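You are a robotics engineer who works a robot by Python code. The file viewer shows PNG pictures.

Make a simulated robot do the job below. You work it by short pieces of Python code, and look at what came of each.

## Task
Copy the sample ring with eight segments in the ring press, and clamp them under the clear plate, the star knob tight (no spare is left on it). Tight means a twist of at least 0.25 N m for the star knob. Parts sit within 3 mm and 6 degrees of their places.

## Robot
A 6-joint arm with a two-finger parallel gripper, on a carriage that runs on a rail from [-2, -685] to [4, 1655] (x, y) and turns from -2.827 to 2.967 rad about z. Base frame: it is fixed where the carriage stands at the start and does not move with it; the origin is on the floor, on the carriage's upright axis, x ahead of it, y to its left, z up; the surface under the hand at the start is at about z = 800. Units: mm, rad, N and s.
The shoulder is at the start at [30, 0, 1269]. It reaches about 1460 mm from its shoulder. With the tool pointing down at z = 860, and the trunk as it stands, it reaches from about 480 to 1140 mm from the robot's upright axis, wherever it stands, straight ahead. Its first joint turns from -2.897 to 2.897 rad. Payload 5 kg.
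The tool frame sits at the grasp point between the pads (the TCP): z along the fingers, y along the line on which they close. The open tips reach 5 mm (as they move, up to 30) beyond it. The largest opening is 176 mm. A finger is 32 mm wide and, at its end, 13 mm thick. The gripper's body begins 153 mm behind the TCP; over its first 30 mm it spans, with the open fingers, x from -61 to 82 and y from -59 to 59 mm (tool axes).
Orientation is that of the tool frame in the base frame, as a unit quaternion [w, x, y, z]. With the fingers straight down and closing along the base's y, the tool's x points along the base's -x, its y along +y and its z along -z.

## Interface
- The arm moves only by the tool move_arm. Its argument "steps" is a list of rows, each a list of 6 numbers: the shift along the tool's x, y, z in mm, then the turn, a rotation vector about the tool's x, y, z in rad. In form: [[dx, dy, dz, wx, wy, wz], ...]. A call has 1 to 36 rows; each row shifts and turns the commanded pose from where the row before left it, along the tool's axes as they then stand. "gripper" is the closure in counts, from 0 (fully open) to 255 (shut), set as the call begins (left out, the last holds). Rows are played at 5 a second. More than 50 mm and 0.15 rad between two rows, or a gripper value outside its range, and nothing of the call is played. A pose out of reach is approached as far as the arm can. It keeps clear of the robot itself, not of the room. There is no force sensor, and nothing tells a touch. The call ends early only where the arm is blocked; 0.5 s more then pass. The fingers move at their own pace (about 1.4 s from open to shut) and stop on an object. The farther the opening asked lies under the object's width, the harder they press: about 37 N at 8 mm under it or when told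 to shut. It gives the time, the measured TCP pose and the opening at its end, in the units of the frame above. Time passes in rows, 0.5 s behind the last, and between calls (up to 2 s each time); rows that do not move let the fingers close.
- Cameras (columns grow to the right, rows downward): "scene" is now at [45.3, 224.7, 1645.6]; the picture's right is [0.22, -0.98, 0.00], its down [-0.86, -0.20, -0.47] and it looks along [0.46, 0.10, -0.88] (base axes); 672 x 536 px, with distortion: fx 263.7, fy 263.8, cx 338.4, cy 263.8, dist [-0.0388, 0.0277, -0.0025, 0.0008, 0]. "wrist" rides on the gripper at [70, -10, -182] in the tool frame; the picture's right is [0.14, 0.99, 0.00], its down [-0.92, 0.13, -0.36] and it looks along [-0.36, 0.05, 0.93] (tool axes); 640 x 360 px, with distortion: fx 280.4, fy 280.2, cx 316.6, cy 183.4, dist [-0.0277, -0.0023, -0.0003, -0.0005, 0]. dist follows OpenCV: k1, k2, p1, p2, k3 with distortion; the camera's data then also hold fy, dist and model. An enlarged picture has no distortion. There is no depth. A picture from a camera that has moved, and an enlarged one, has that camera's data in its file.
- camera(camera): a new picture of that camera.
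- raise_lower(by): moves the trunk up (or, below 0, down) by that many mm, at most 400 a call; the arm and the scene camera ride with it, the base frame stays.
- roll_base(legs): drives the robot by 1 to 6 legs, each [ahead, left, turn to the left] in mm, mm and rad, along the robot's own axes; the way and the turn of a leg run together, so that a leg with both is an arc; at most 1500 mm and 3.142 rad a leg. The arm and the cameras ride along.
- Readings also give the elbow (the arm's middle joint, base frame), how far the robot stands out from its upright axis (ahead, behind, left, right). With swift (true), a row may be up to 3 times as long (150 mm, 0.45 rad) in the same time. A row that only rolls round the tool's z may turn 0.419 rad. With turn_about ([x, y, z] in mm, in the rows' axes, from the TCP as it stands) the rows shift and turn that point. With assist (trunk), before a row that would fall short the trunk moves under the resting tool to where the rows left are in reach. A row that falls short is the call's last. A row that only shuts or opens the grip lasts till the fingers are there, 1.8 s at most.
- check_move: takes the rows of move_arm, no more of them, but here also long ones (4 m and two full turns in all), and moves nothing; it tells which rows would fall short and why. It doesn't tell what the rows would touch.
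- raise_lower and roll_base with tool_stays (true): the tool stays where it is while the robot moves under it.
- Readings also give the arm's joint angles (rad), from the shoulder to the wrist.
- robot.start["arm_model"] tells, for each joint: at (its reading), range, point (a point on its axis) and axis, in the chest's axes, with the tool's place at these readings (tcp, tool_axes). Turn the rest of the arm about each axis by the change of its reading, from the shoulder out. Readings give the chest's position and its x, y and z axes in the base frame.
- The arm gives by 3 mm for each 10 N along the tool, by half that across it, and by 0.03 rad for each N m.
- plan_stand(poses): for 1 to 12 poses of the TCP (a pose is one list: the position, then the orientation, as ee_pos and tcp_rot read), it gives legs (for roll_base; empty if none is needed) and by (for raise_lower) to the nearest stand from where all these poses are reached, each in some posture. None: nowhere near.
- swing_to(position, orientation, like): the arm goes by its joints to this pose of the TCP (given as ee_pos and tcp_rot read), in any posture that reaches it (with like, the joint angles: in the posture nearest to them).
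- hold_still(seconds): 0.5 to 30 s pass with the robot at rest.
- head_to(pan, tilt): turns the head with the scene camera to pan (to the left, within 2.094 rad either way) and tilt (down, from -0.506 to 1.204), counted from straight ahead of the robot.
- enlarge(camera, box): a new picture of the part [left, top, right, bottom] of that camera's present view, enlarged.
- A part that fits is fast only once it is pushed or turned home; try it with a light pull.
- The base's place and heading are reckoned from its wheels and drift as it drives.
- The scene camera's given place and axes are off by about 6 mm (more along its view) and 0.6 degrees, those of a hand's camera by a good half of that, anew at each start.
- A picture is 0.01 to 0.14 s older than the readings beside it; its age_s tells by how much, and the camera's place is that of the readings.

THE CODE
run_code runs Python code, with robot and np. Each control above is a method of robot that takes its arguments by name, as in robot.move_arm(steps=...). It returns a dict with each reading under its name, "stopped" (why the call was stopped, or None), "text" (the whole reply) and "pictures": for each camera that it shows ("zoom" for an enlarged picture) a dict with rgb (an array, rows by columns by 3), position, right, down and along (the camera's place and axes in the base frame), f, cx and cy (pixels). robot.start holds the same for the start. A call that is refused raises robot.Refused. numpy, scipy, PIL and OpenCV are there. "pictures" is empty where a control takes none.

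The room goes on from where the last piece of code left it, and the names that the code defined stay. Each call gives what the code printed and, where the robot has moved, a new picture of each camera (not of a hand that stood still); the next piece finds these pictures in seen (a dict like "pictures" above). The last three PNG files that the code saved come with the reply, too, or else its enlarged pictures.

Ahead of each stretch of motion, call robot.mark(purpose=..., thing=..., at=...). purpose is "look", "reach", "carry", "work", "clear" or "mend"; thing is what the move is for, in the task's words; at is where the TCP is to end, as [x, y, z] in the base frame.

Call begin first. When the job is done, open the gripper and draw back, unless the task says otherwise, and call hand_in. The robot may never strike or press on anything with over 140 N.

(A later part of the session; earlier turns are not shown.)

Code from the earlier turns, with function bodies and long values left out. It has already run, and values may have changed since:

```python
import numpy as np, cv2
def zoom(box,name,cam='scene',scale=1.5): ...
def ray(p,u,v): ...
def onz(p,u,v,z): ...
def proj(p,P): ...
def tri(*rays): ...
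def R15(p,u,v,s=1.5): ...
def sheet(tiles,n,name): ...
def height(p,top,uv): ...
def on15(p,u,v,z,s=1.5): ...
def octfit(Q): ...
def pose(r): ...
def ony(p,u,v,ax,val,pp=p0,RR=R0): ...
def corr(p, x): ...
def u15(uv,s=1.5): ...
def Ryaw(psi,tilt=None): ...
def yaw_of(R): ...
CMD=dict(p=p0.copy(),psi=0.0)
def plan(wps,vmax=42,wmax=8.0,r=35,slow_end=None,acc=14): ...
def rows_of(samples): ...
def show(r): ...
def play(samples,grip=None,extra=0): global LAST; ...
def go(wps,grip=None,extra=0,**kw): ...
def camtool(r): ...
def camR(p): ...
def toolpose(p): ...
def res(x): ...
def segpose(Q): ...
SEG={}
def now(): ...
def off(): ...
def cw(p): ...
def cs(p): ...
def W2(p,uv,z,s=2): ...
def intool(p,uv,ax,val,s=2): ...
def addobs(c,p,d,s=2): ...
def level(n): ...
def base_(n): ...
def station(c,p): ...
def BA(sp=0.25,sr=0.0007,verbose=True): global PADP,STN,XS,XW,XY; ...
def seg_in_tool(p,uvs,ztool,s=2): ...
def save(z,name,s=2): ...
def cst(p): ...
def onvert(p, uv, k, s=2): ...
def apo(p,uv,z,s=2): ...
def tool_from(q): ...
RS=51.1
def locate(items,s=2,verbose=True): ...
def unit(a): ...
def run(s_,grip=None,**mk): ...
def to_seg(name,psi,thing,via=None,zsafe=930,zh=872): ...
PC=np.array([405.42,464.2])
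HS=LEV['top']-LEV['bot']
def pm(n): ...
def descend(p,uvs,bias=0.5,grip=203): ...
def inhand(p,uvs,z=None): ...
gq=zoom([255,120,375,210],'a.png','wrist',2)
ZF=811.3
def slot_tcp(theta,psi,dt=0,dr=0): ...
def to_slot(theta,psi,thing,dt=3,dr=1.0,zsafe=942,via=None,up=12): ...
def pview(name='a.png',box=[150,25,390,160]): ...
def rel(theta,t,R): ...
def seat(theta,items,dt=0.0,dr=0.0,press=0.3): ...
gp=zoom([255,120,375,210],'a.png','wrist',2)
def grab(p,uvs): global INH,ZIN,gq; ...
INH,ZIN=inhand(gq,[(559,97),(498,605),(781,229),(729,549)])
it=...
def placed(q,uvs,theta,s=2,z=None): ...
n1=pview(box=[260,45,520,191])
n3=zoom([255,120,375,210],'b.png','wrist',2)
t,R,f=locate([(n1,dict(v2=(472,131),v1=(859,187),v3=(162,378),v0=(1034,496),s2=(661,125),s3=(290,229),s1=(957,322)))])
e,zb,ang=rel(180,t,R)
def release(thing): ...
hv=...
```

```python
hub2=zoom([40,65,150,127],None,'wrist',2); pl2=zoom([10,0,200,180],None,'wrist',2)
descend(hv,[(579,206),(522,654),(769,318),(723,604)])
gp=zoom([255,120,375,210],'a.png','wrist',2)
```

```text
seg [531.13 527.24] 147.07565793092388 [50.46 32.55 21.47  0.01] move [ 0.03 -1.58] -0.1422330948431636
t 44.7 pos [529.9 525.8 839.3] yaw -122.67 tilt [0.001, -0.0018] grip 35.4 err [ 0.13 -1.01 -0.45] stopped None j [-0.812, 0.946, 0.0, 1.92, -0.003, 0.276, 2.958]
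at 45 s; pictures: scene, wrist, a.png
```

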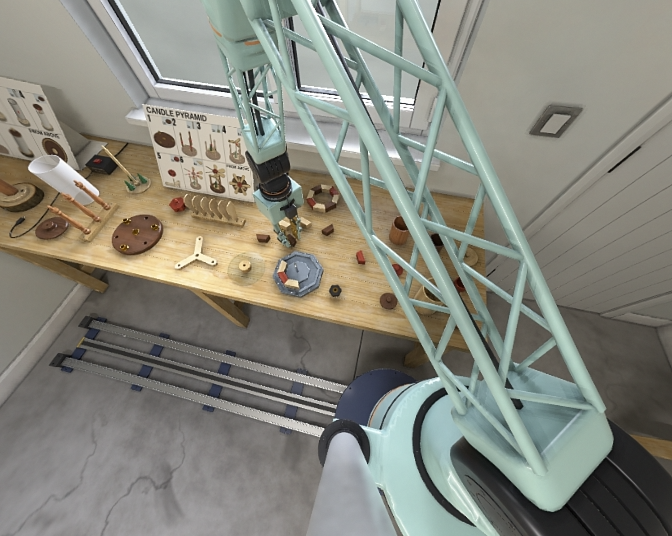

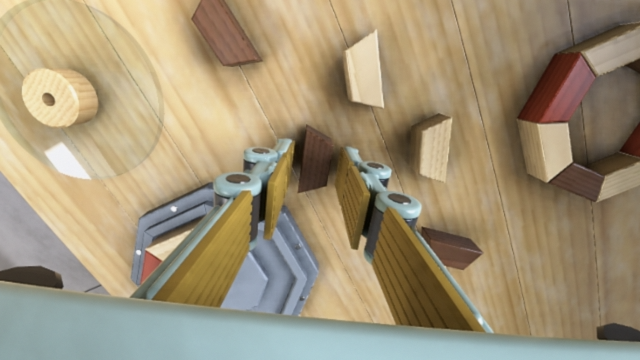

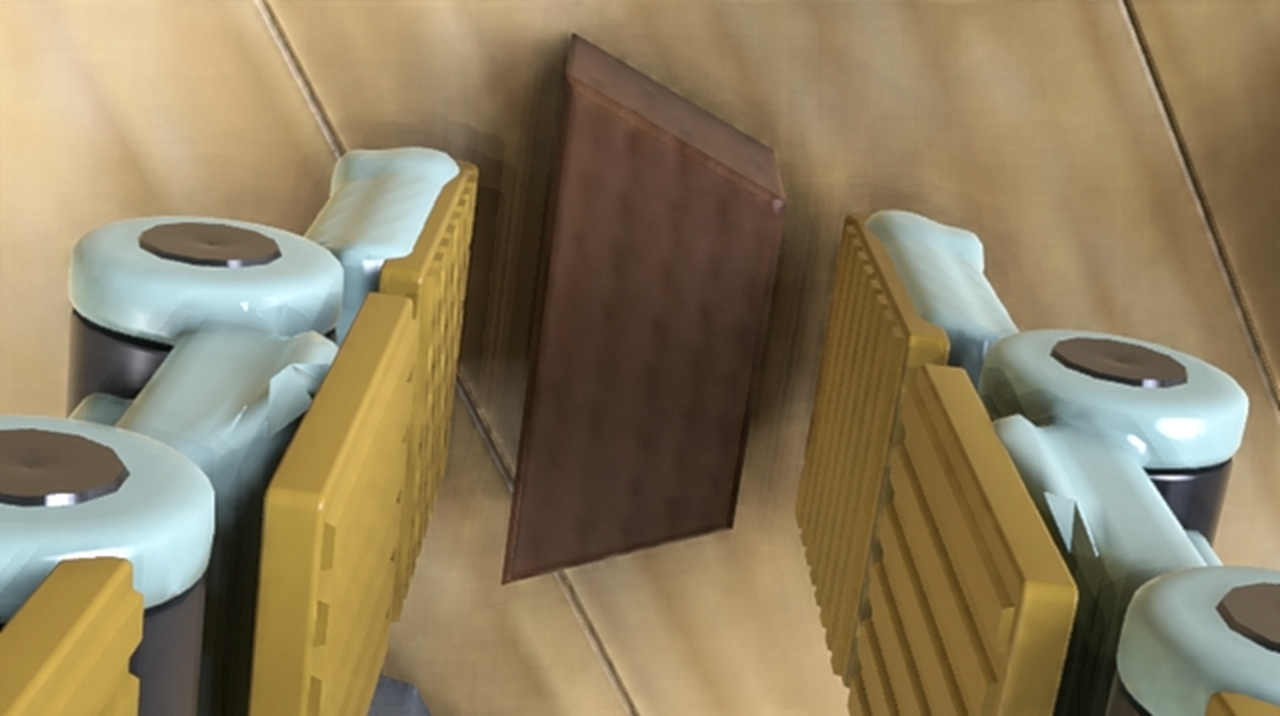

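```python
r_,z=inhand(gp,[(566,75),(501,584),(787,204),(733,528)])
def nudge(dx,dy=0):
    d=Ryaw(CMD['psi'])@np.array([dx,dy,0]); play(np.array([np.r_[CMD['p']+d,CMD['psi']]]))
nudge(r_[0][0]-0.4,r_[0][1])
gp=zoom([255,120,375,210],'a.png','wrist',2)
```

```text
in tool (array([2.1 , 0.06]), np.float64(-89.75044009088461), array([50.31, 32.41, 21.61,  0.05])) z 18.25
t 45.3 pos [529.2 526.7 839.7] yaw -122.67 tilt [0.001, -0.0018] grip 35.4 err [-1.55 -1.5  -0.05] stopped None j [-0.812, 0.946, 0.0, 1.915, -0.003, 0.279, 2.958]
at 45 s; pictures: scene, wrist, a.png
```

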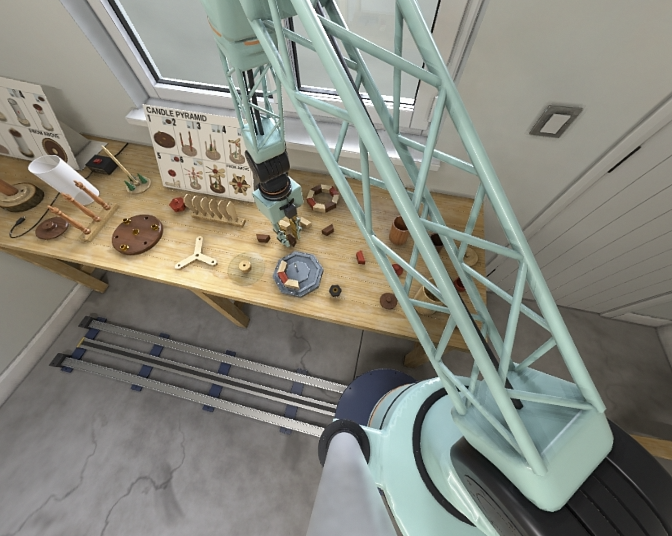

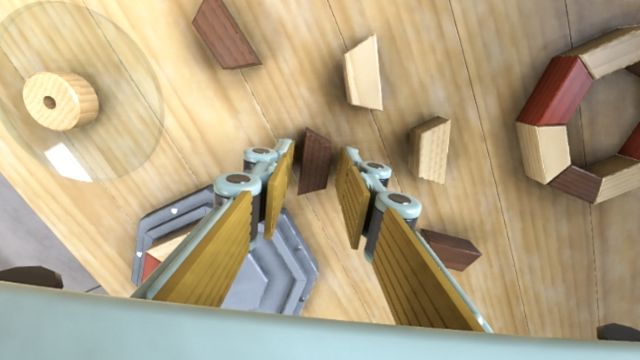

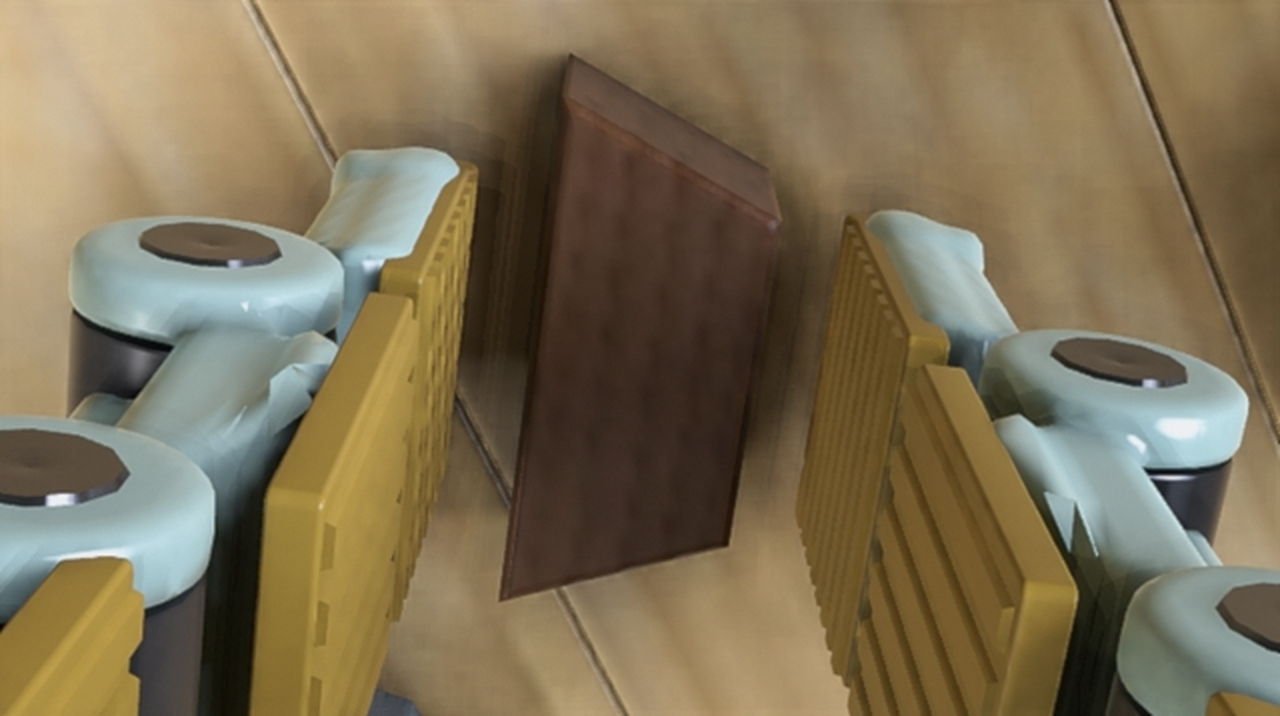

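```python
AOFF=np.array([-0.5,-0.6,-0.4])
if grab(gp,[(562,96),(498,602),(782,223),(729,546)]):
    to_slot(225,-45,'dark segment',via=[(445,475,945,-82)],dt=2.5)
    n1=pview(box=[260,45,520,191]); n3=zoom([255,120,375,210],'b.png','wrist',2)
import os; os.remove('c.png')
```

```text
in tool (array([ 0.18, -0.06]), np.float64(-89.82742498300065), array([50.35, 32.51, 21.58,  0.09])) z 18.3
t 46.2 pos [529.3 526.8 839.6] yaw -122.67 tilt [0.001, -0.0018] grip 21.8 err [-1.45 -1.4  -0.15] stopped None j [-0.812, 0.946, 0.0, 1.915, -0.005, 0.279, 2.958]
t 49.9 pos [371.1 424.4 865.3] yaw -44.82 tilt [-0.0008, -0.0018] grip 21.8 err [ 0.13 -1.67  0.25] stopped None j [-0.894, 0.838, 0.0, 2.332, 0.0, -0.026, 1.677]
at 50 s; pictures: scene, wrist, a.png, b.png
```

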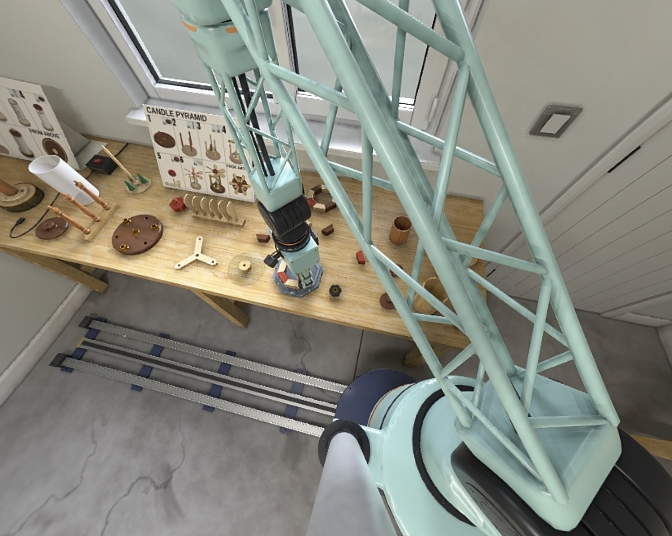

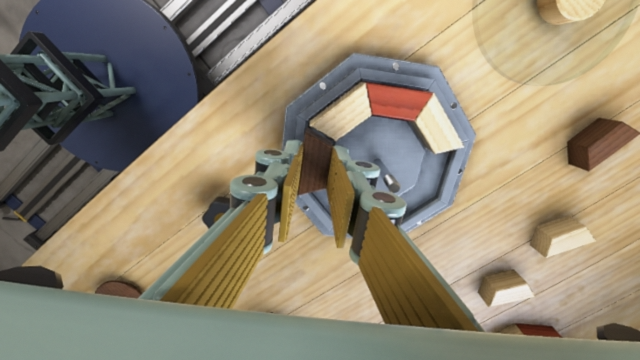

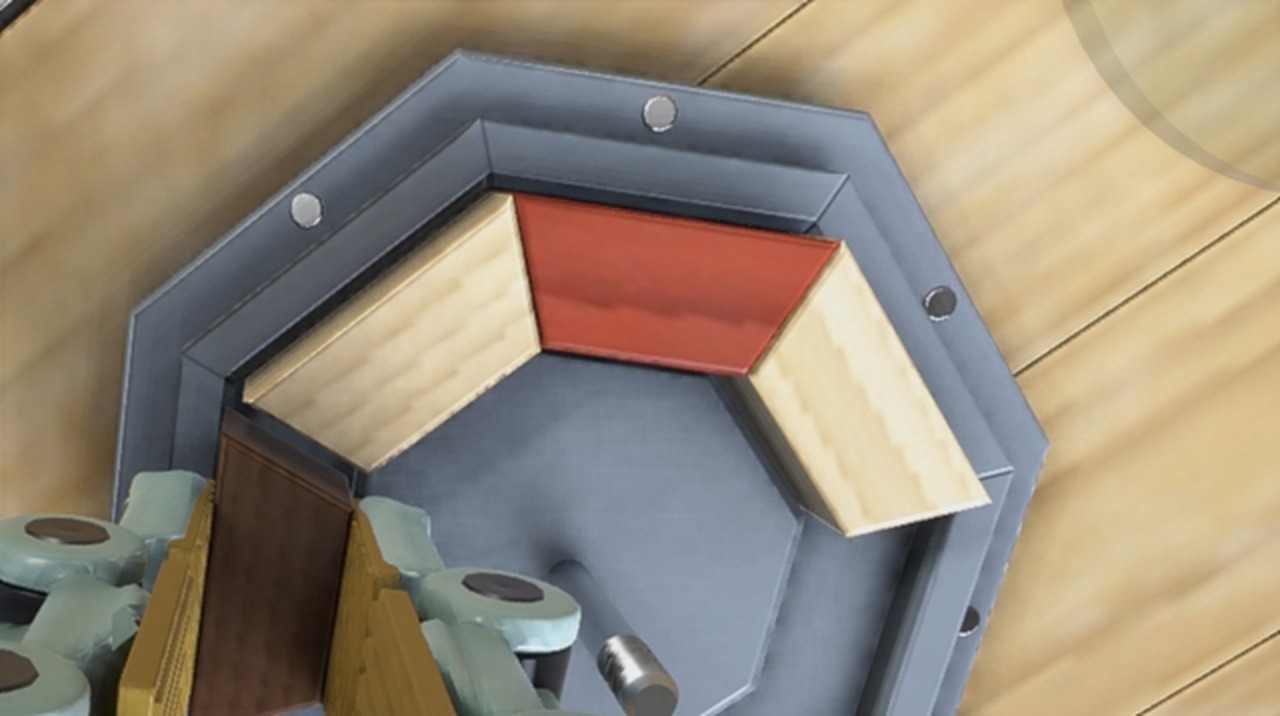

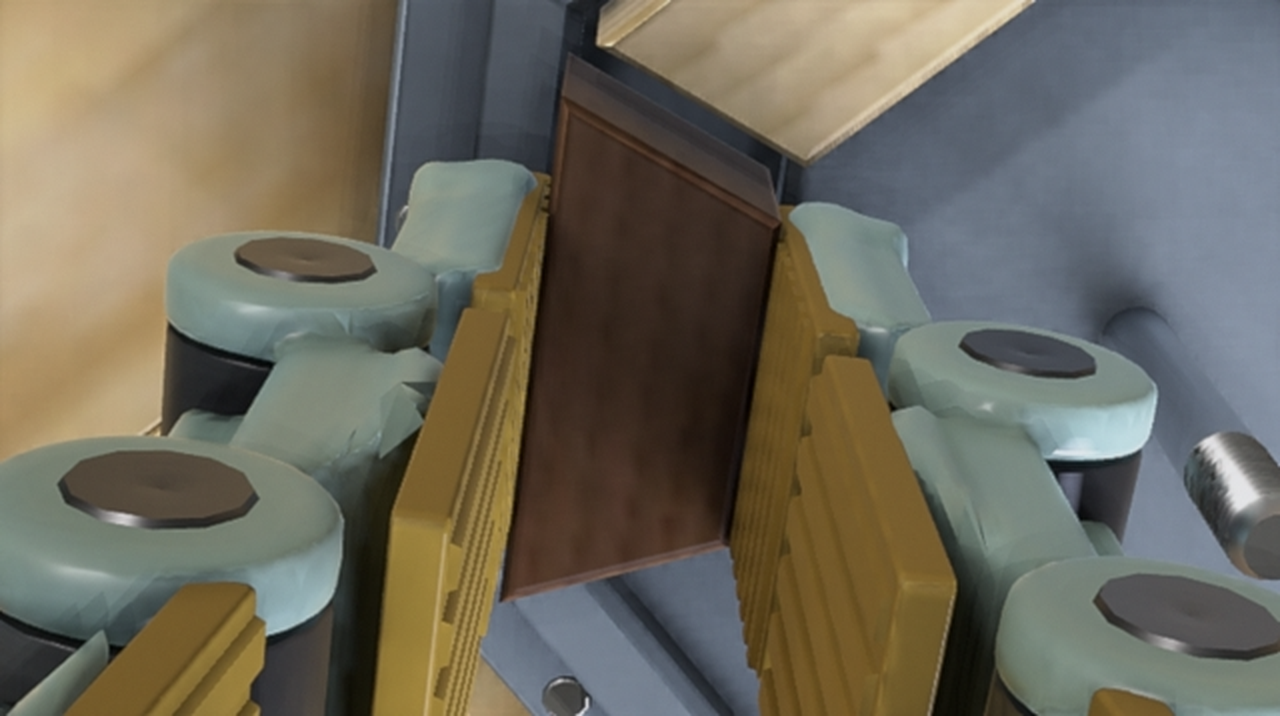

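```python
INH,ZIN=inhand(n3,[(560,95),(499,602),(781,226),(729,546)],ZIN)
it=[(n1,dict(v3=(481,118),v2=(850,174),v4=(182,353),v1=(1015,470),s3=(660,113),s4=(307,210),s2=(940,302))),(n3,dict(s6=(567,698)))]
t,R,f=locate(it)
placed(f(n1),[(512,195),(243,401),(541,350),(369,473)],180); placed(f(n1),[(512,193),(840,241),(542,349),(748,377)],135); placed(f(n1),[(843,240),(992,503),(749,377),(847,538)],90)
seat(225,it,dt=0.1,dr=0.2)
n1=pview(box=[260,45,520,191])
```

```text
in tool (array([ 0.01, -0.08]), np.float64(-90.08098526738381), array([50.49, 32.27, 21.64, -0.19])) z 18.65
corr [-1.08  0.09 -0.17] [-0.01 -0.    0.05] rms px 0.4 tool [370.18 425.02 864.35] yaw -44.85 minus cmd [-0.8  -1.05 -0.7 ]
slot 180 radial -0.58 tangential -0.38 angle -0.18 [50.63 32.59 21.47  0.2 ]
slot 135 radial -0.12 tangential -0.19 angle 0.29 [50.48 32.86 21.68 -0.29]
slot 90 radial 0.08 tangential 0.36 angle -0.22 [50.7  32.42 21.57 -0.25]
corr [-1.08  0.09 -0.17] [-0.01 -0.    0.05] rms px 0.4 tool [370.18 425.02 864.35] yaw -44.85 minus cmd [-0.8  -1.05 -0.7 ]
radial 1.65 tangential 2.75 bottom 823.00 angle 0.23
[370.12 428.96 853.05 -45.16]
t 51.0 pos [370.6 427.5 852.3] yaw -44.82 tilt [-0.0008, -0.0018] grip 21.8 err [ 0.48 -1.46 -0.75] stopped None j [-0.899, 0.86, 0.0, 2.323, 0.005, -0.038, 1.677]
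at 51 s; pictures: scene, wrist, a.png
```

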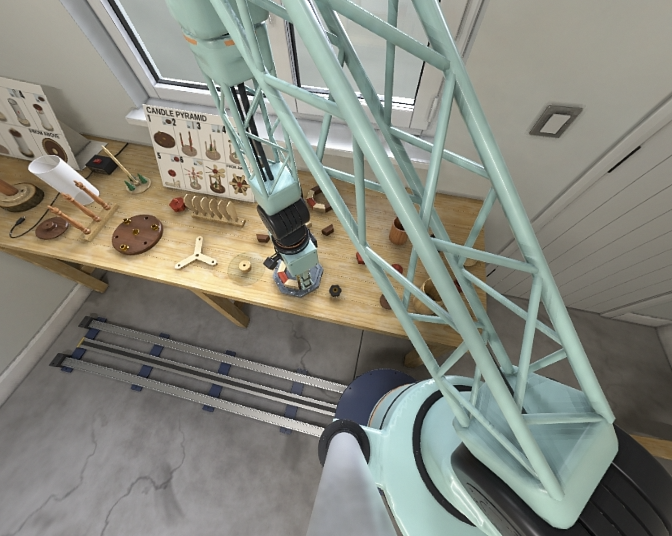

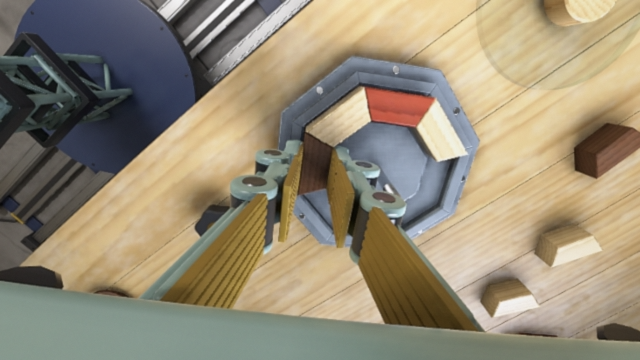

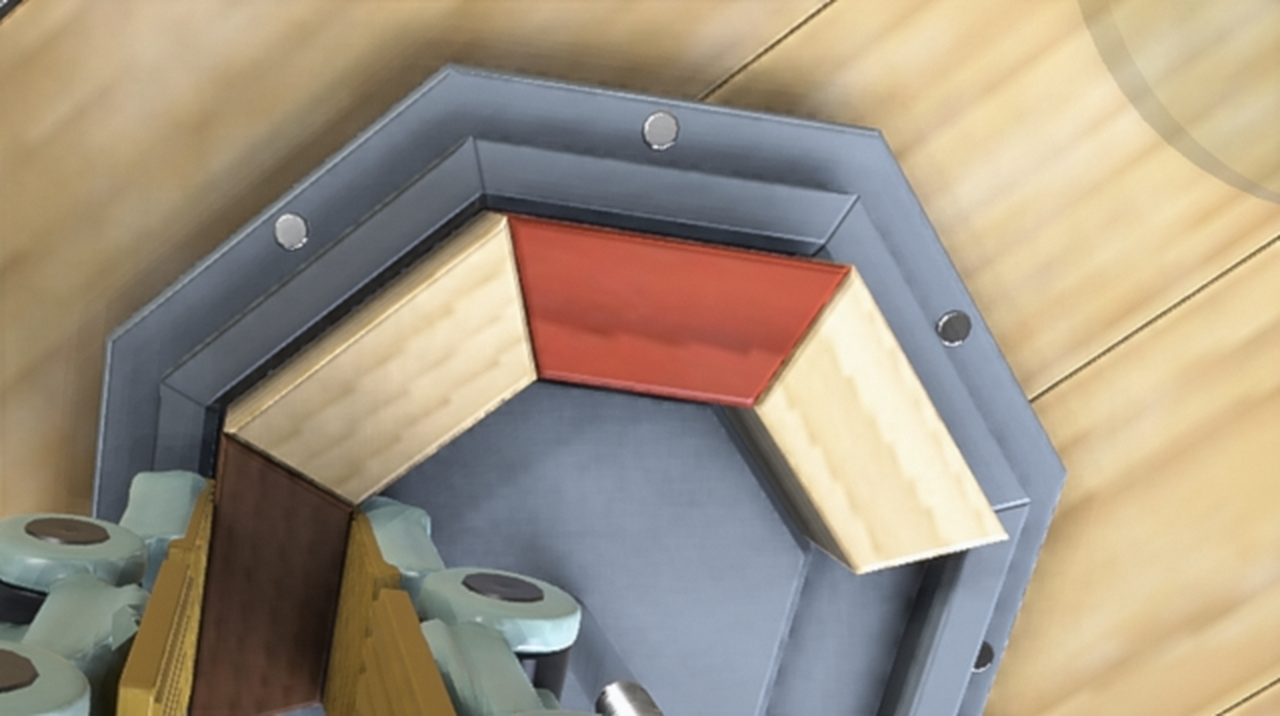

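```python
t,R,f=locate([(n1,dict(v3=(471,136),v2=(859,194),v4=(162,381),v1=(1031,501),s3=(660,130),s4=(292,231),s2=(953,327)))]); e,zb,ang=rel(225,t,R)
if zb<812.3:
    release('dark segment')
    to_seg('L3',SEG['L3'][1]+90,'light segment')
    hv=zoom([255,100,375,190],'a.png','wrist',2)
```

```text
corr [-0.46  0.27 -0.19] [-0. -0. -0.] rms px 0.36 tool [369.48 428.81 852.94] yaw -44.95 minus cmd [-0.64 -0.16 -0.1 ]
radial -0.54 tangential -0.46 bottom 811.59 angle 0.13
t 51.7 pos [370.6 427.6 852.3] yaw -44.92 tilt [-0.0026, -0.0011] grip 27.7 err [ 0.48 -1.36 -0.75] stopped None j [-0.899, 0.86, 0.0, 2.321, 0.007, -0.038, 1.677]
t 56.0 pos [615.3 499.3 873.2] yaw 68.30 tilt [0.0, 0.0] grip 27.7 err [ 1.17 -1.72  1.2 ] stopped None j [-0.707, 0.929, 0.0, 1.819, 0.002, 0.396, -0.487]
at 56 s; pictures: scene, wrist, a.png
```

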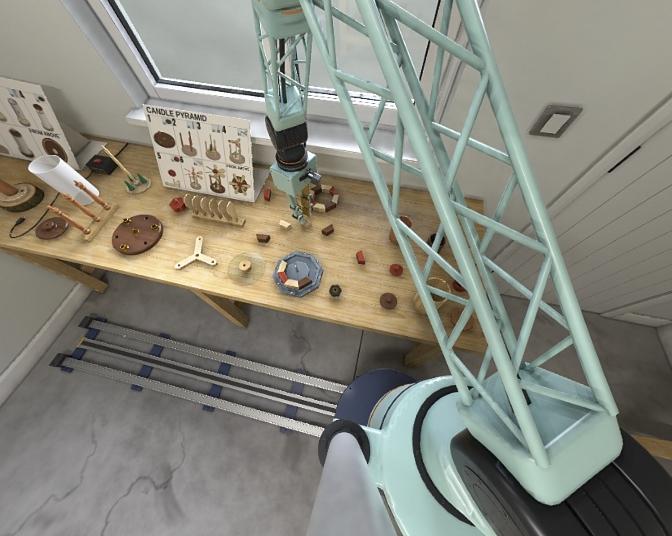

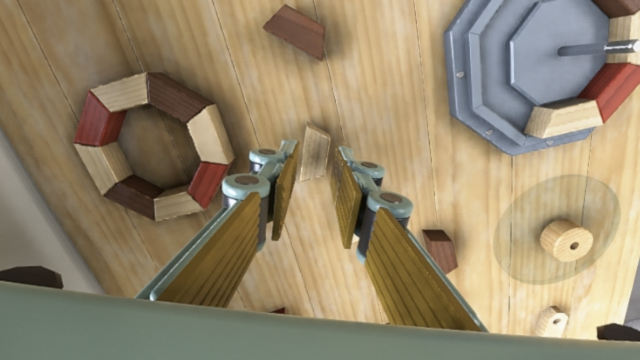

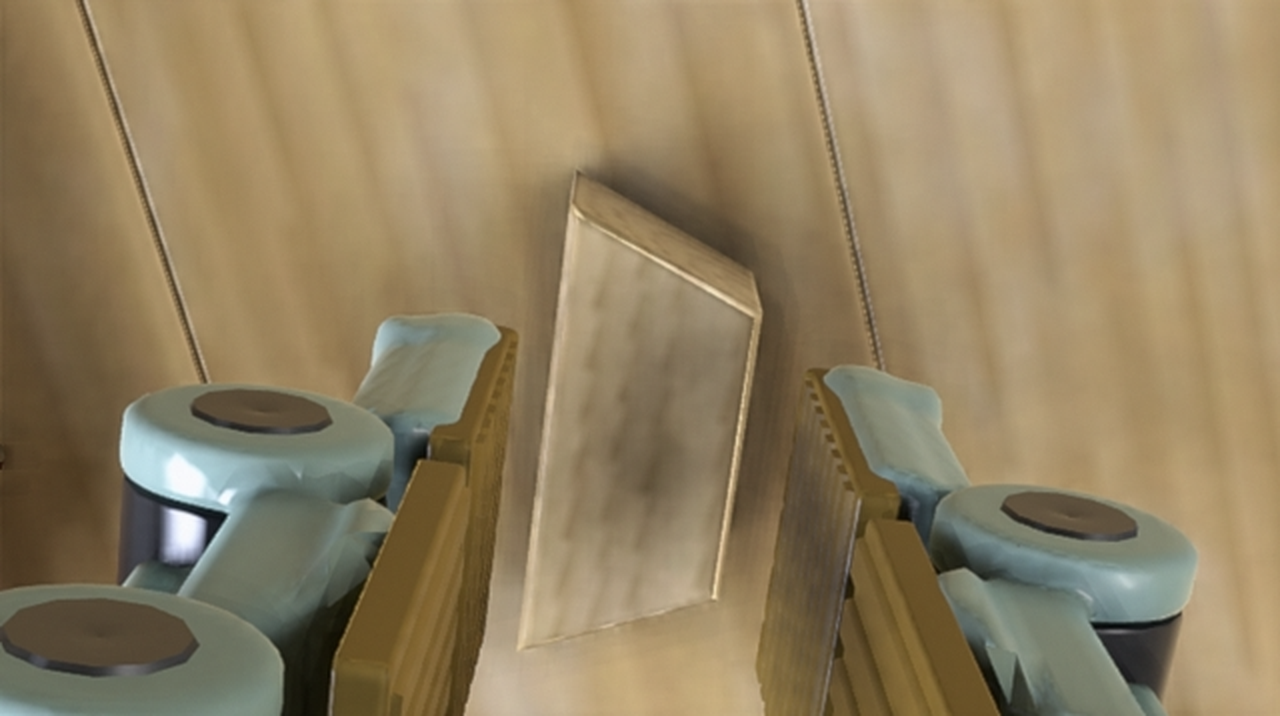

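```python
hub3=zoom([512,208,622,270],None,'wrist',2); st3=zoom([540,15,640,80],None,'wrist',2)
descend(hv,[(569,204),(516,651),(762,315),(718,600)],bias=0.0)
gp=zoom([255,120,375,210],'a.png','wrist',2)
```

```text
seg [613.86 499.63] -21.55887661738005 [50.23 32.35 21.65  0.02] move [0.14 0.45] 0.22074816208561288
t 57.4 pos [614.5 499.2 841.3] yaw 68.90 tilt [-0.0033, -0.0023] grip 35.8 err [ 0.23 -2.27  1.55] stopped None j [-0.707, 0.972, 0.0, 1.808, 0.002, 0.365, -0.496]
at 57 s; pictures: scene, wrist, a.png
```

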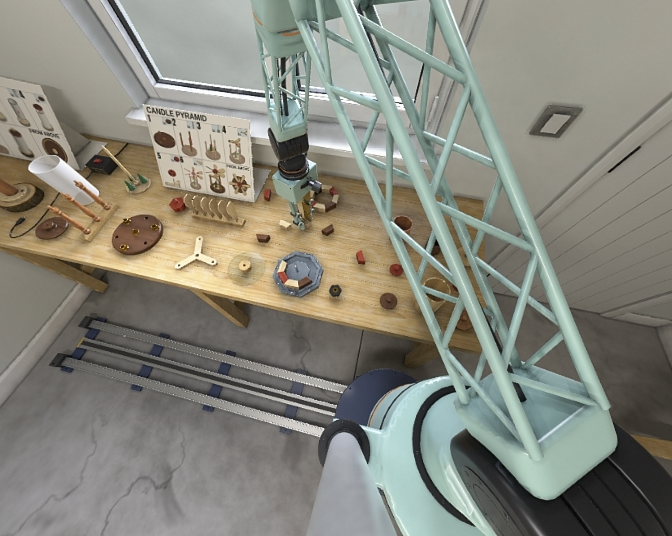

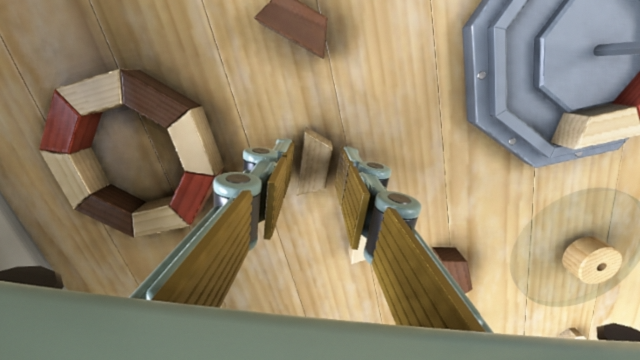

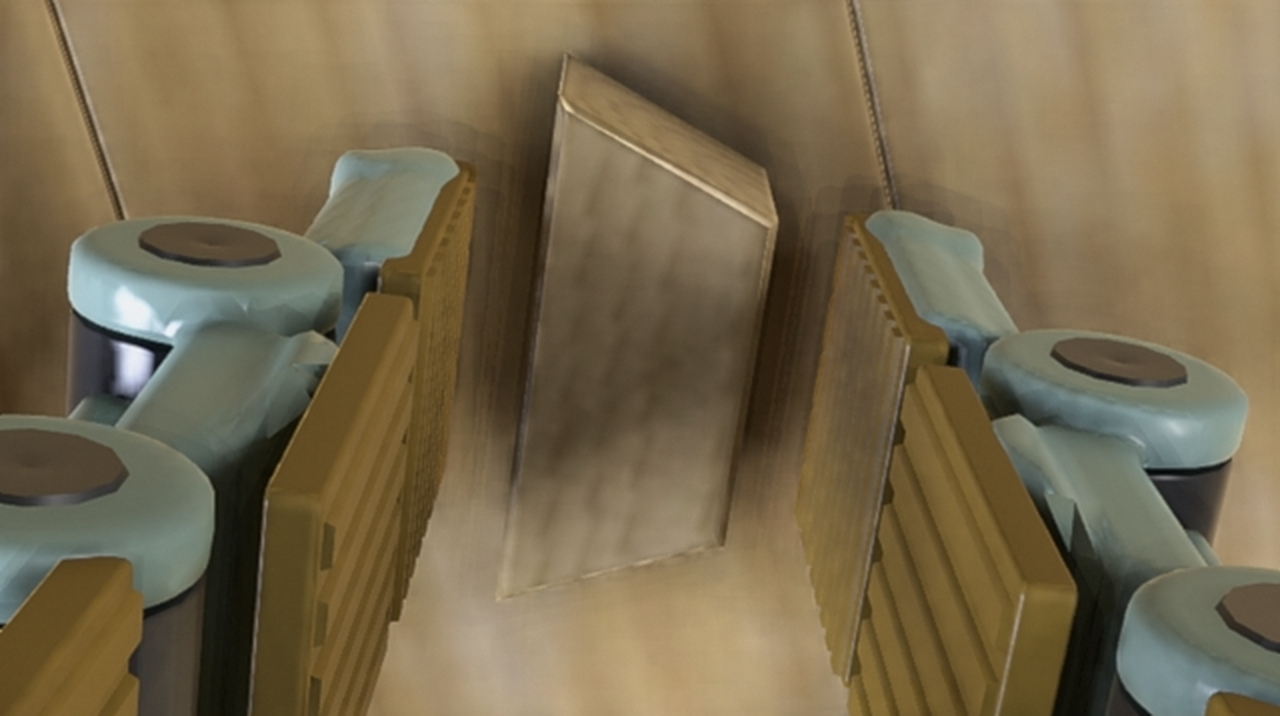

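```python
if grab(gp,[(558,95),(496,602),(778,222),(724,546)]):
    to_slot(270,0,'light segment',via=[(500,450,940,30)],dt=2.5,zsafe=935)
    n1=pview(box=[260,45,520,191]); n3=zoom([255,120,375,210],'b.png','wrist',2)
os.remove('c.png')
```

```text
in tool (array([-0.34, -0.35]), np.float64(-89.91128821858038), array([50.83, 32.88, 21.6 ,  0.04])) z 19.91
t 58.2 pos [614.5 499.2 841.4] yaw 68.90 tilt [-0.0016, -0.0011] grip 21.3 err [ 0.23 -2.27  1.65] stopped None j [-0.707, 0.972, 0.0, 1.81, 0.002, 0.363, -0.496]
t 61.7 pos [408.7 410.4 866.8] yaw -0.00 tilt [0.0, 0.0] grip 21.3 err [ 0.62 -2.3   0.14] stopped None j [-0.824, 0.838, 0.0, 2.299, 0.04, 0.005, 0.784]
at 62 s; pictures: scene, wrist, a.png, b.png
```

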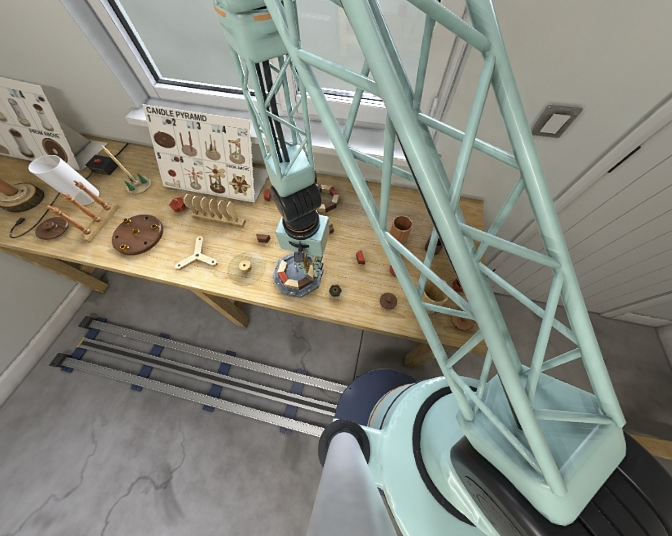

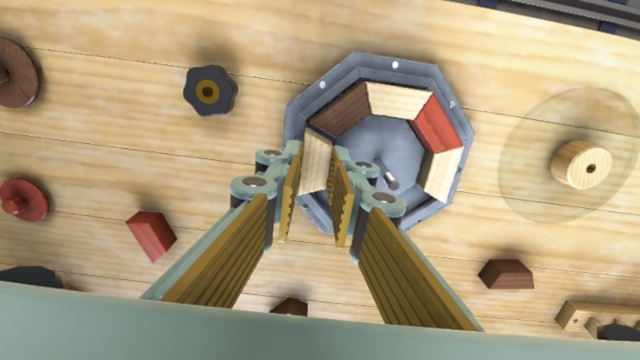

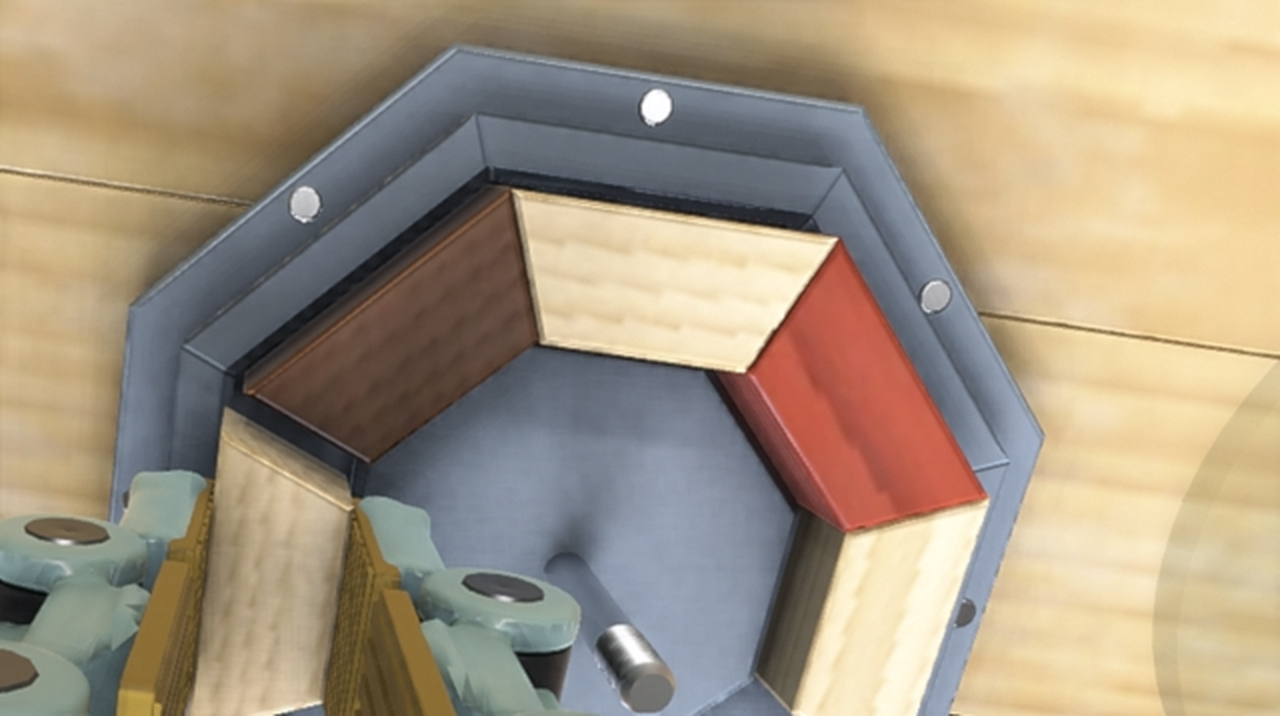

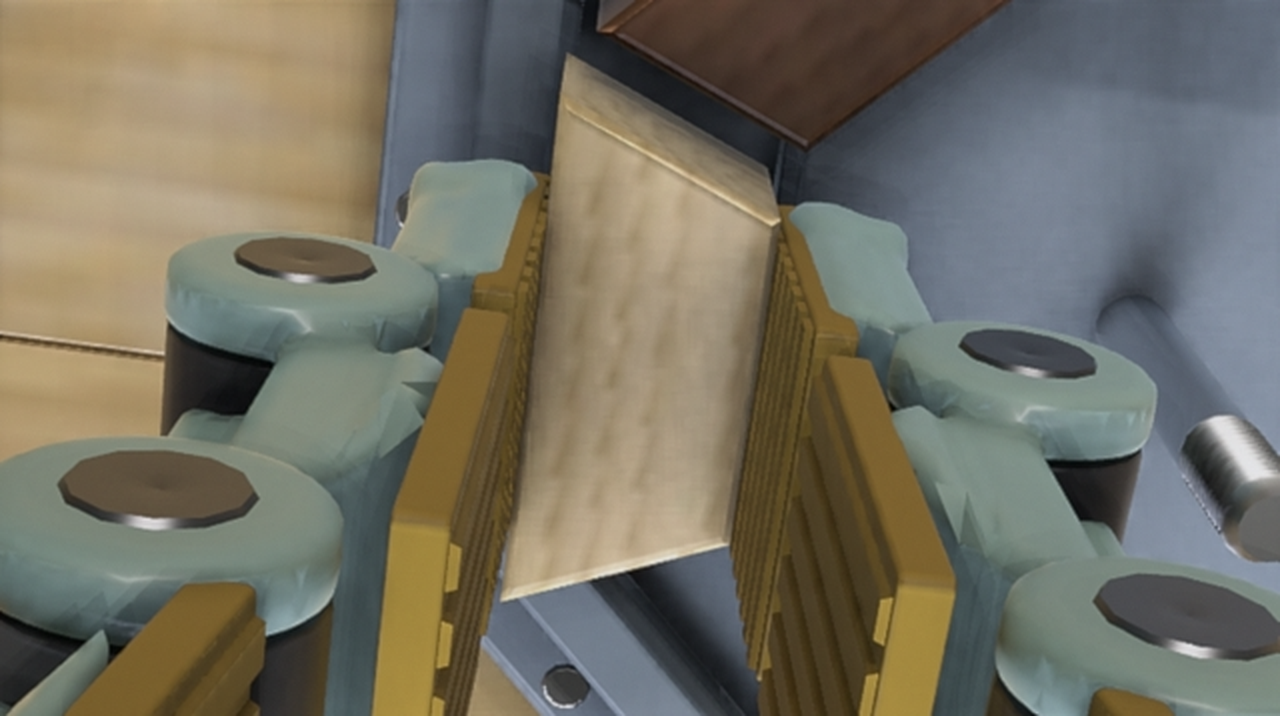

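```python
INH,ZIN=inhand(n3,[(560,96),(499,602),(780,224),(729,544)],18.8)
it=[(n1,dict(v4=(477,112),v3=(844,168),v5=(181,346),v2=(1008,463),s4=(656,106),s5=(305,204),s3=(935,296),stud=(651,692))),(n3,dict(s7=(566,686)))]
t,R,f=locate(it)
placed(f(n1),[(511,192),(245,393),(538,344),(369,464)],225); placed(f(n1),[(512,190),(838,237),(540,344),(746,373)],180)
kn4=zoom([155,60,265,122],None,'wrist',2); hub4=zoom([525,133,635,195],None,'wrist',2); F4=f
seat(270,it,dt=0.0,dr=0.4)
n1=pview(box=[260,45,520,191])
```

```text
in tool (array([ 0.04, -0.11]), np.float64(-90.12012917154956), array([50.44, 32.26, 21.58,  0.03])) z 18.8
corr [-0.19  0.81 -0.02] [-0.01  0.01  0.09] rms px 0.4 tool [409.06 411.85 866.09] yaw 0.11 minus cmd [ 0.98 -0.85 -0.56]
slot 225 radial -0.87 tangential -0.57 angle -0.61 [50.15 32.14 21.16  0.26]
slot 180 radial -0.54 tangential -0.73 angle 0.25 [50.57 33.16 21.7  -0.09]
corr [-0.19  0.81 -0.02] [-0.01  0.01  0.09] rms px 0.4 tool [409.06 411.85 866.09] yaw 0.11 minus cmd [ 0.98 -0.85 -0.56]
radial 1.34 tangential 3.56 bottom 824.60 angle 0.23
[404.52 413.64 853.06  -0.16]
t 62.8 pos [405.  412.6 853.8] yaw -0.00 tilt [0.0, 0.0] grip 21.3 err [ 0.48 -1.04  0.74] stopped None j [-0.833, 0.86, 0.0, 2.302, 0.009, -0.023, 0.824]
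at 63 s; pictures: scene, wrist, a.png
```

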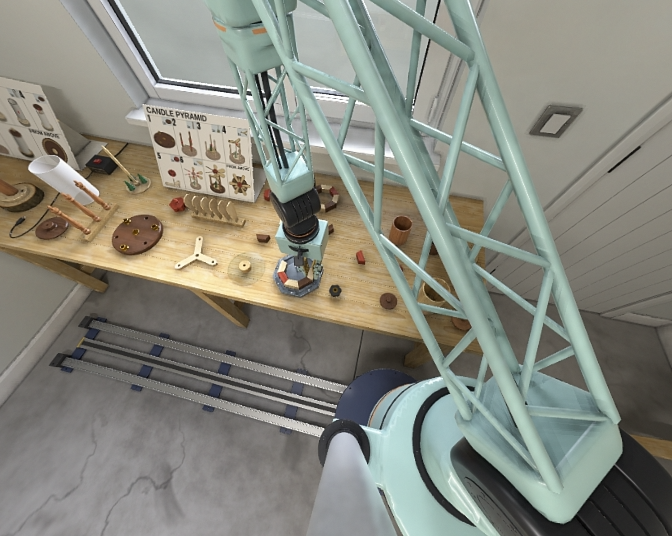

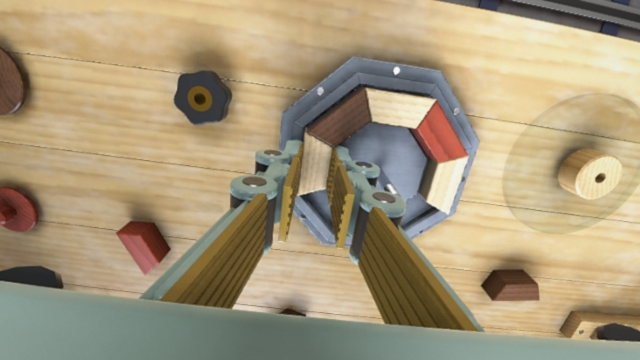

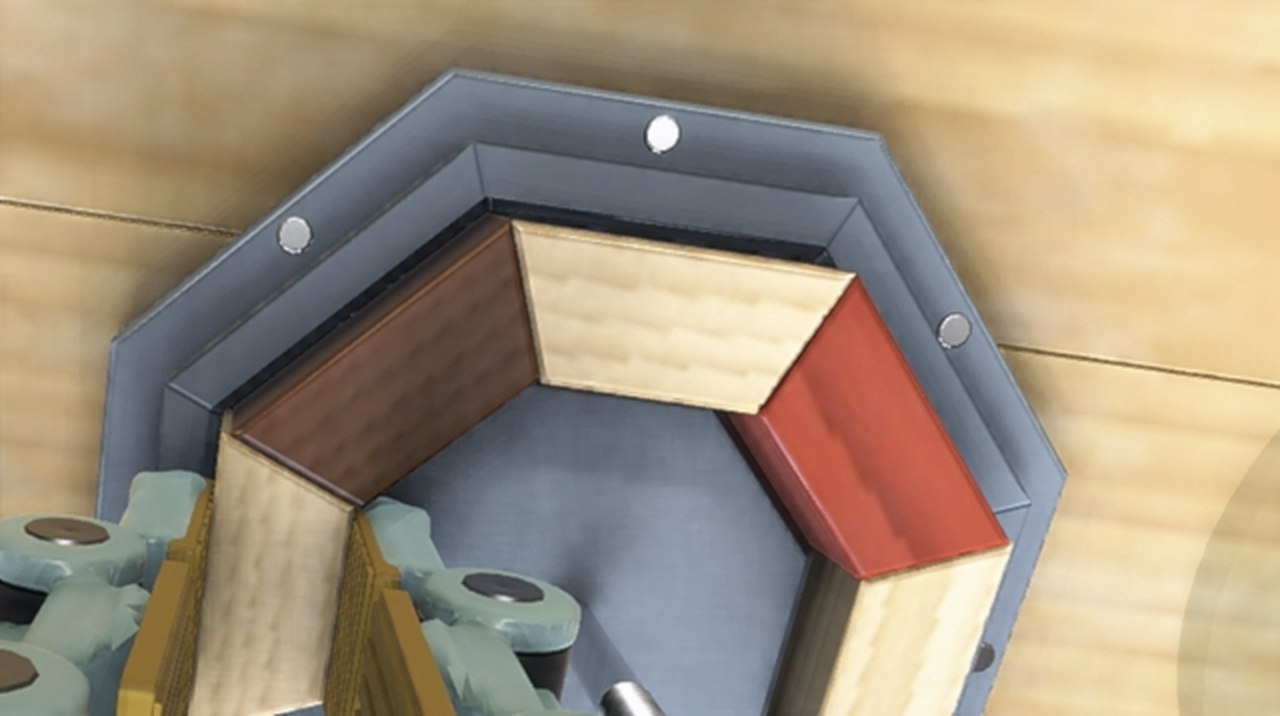

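```python
t,R,f=locate([(n1,dict(v4=(473,141),v3=(860,198),v5=(166,385),v2=(1031,504),s4=(662,133),s5=(294,235),s3=(954,330)))]); e,zb,ang=rel(270,t,R)
if zb<812.4:
    release('light segment')
    to_seg('R2',SEG['R2'][1]+90,'red segment',zsafe=915)
    hv=zoom([255,100,375,190],'a.png','wrist',2)
```

```text
corr [-0.4  -0.61 -0.57] [-0.01 -0.01 -0.05] rms px 0.47 tool [404.38 413.08 853.29] yaw 0.02 minus cmd [-0.14 -0.56  0.23]
radial 0.06 tangential -1.06 bottom 811.79 angle 0.14
t 63.5 pos [405.4 412.  851.3] yaw -0.00 tilt [0.0, 0.0] grip 27.6 err [ 0.88 -1.64 -1.76] stopped None j [-0.833, 0.864, 0.0, 2.302, 0.014, -0.026, 0.819]
t 65.8 pos [513.8 264.2 869.4] yaw 26.35 tilt [-0.0019, -0.0005] grip 27.6 err [ 0.81 -1.3  -2.6 ] stopped None j [-0.501, 0.831, 0.0, 2.318, -0.058, -0.003, 0.098]
at 66 s; pictures: scene, wrist, a.png
```

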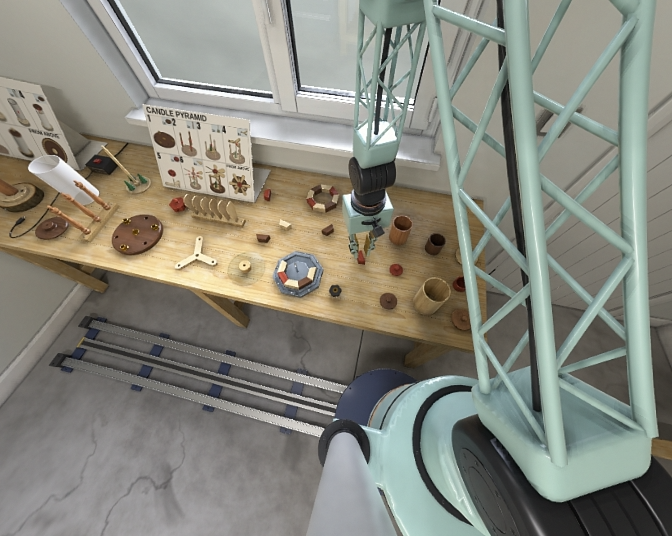

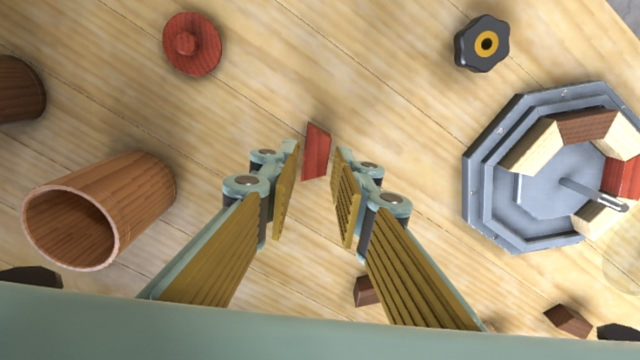

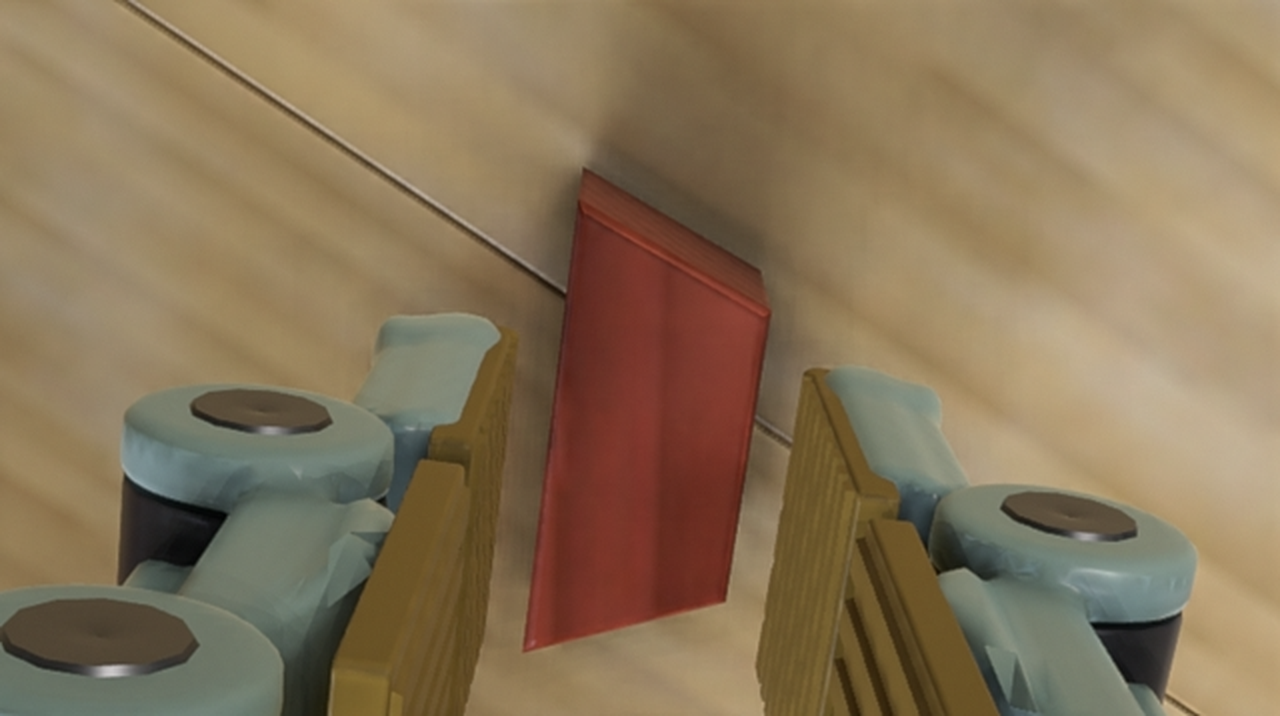

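```python
kn5=zoom([428,10,538,76],None,'wrist',2)
descend(hv,[(578,200),(522,653),(772,313),(727,601)],bias=-0.2)
gp=zoom([255,120,375,210],'a.png','wrist',2)
```

```text
seg [512.04 264.94] -63.61902740974473 [50.33 32.31 21.64  0.07] move [-1.02  0.35] 0.06640786716644698
t 67.2 pos [512.7 264.6 839.1] yaw 26.35 tilt [-0.0039, -0.0009] grip 35.4 err [ 0.72 -1.24 -0.65] stopped None j [-0.501, 0.888, 0.0, 2.307, -0.009, -0.051, 0.049]
at 67 s; pictures: scene, wrist, a.png
```

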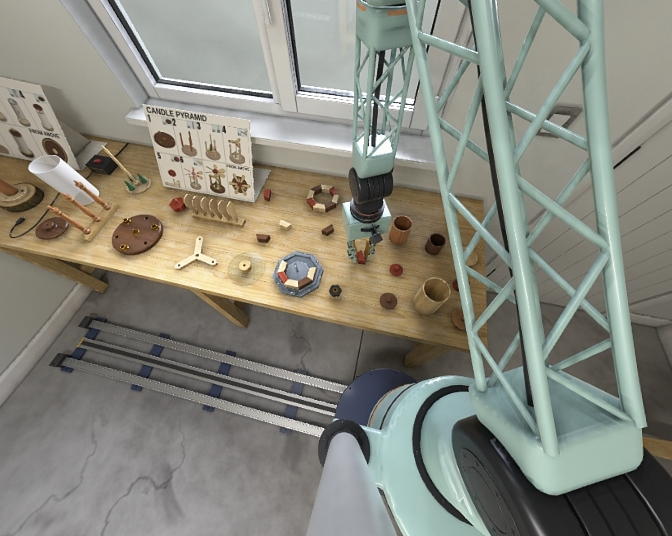

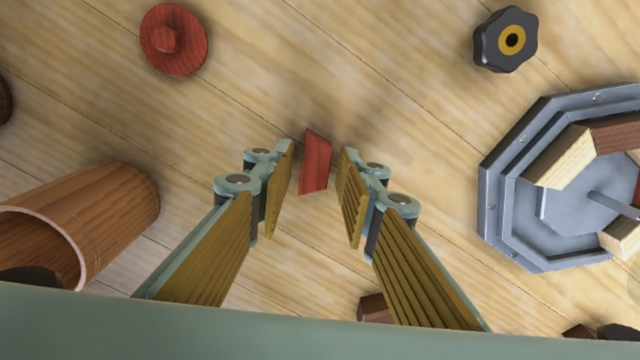

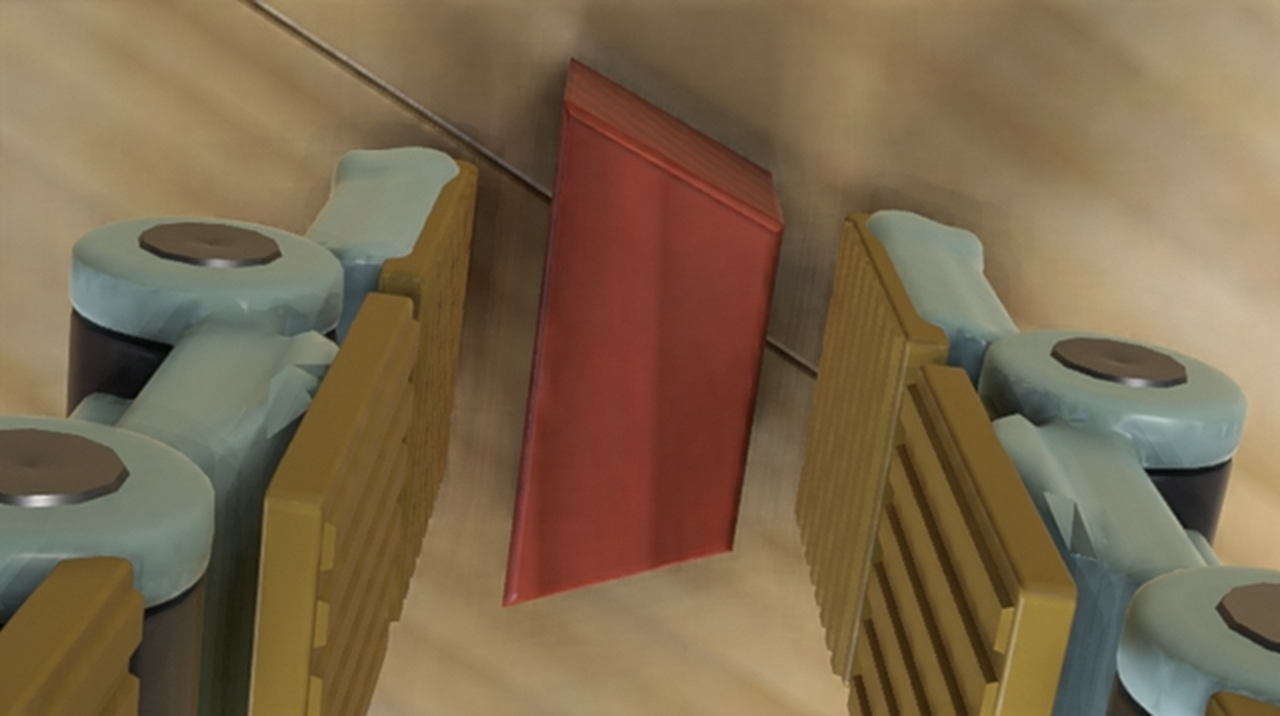

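```python
AOFF=np.array([-0.2,-0.7,-0.4])
if grab(gp,[(564,100),(502,607),(784,228),(733,551)]):
    ZIN=18.6
    to_slot(315,45,'red segment',dt=2.2,zsafe=912)
    n1=pview(box=[260,45,520,191]); n3=zoom([255,120,375,210],'b.png','wrist',2)
os.remove('c.png')
```

```text
in tool (array([-0.01,  0.26]), np.float64(-90.11808151195132), array([50.31, 32.41, 21.52, -0.07])) z 17.54
t 68.0 pos [512.9 264.7 839.2] yaw 26.35 tilt [-0.0039, -0.0009] grip 21.4 err [ 0.92 -1.14 -0.55] stopped None j [-0.501, 0.887, 0.0, 2.307, -0.009, -0.051, 0.049]
t 70.4 pos [443.3 429.  863.8] yaw 44.92 tilt [0.0026, -0.0011] grip 21.4 err [-0.71 -0.61 -1.2 ] stopped None j [-0.803, 0.852, 0.0, 2.22, -0.005, 0.07, 0.026]
at 70 s; pictures: scene, wrist, a.png, b.png
```

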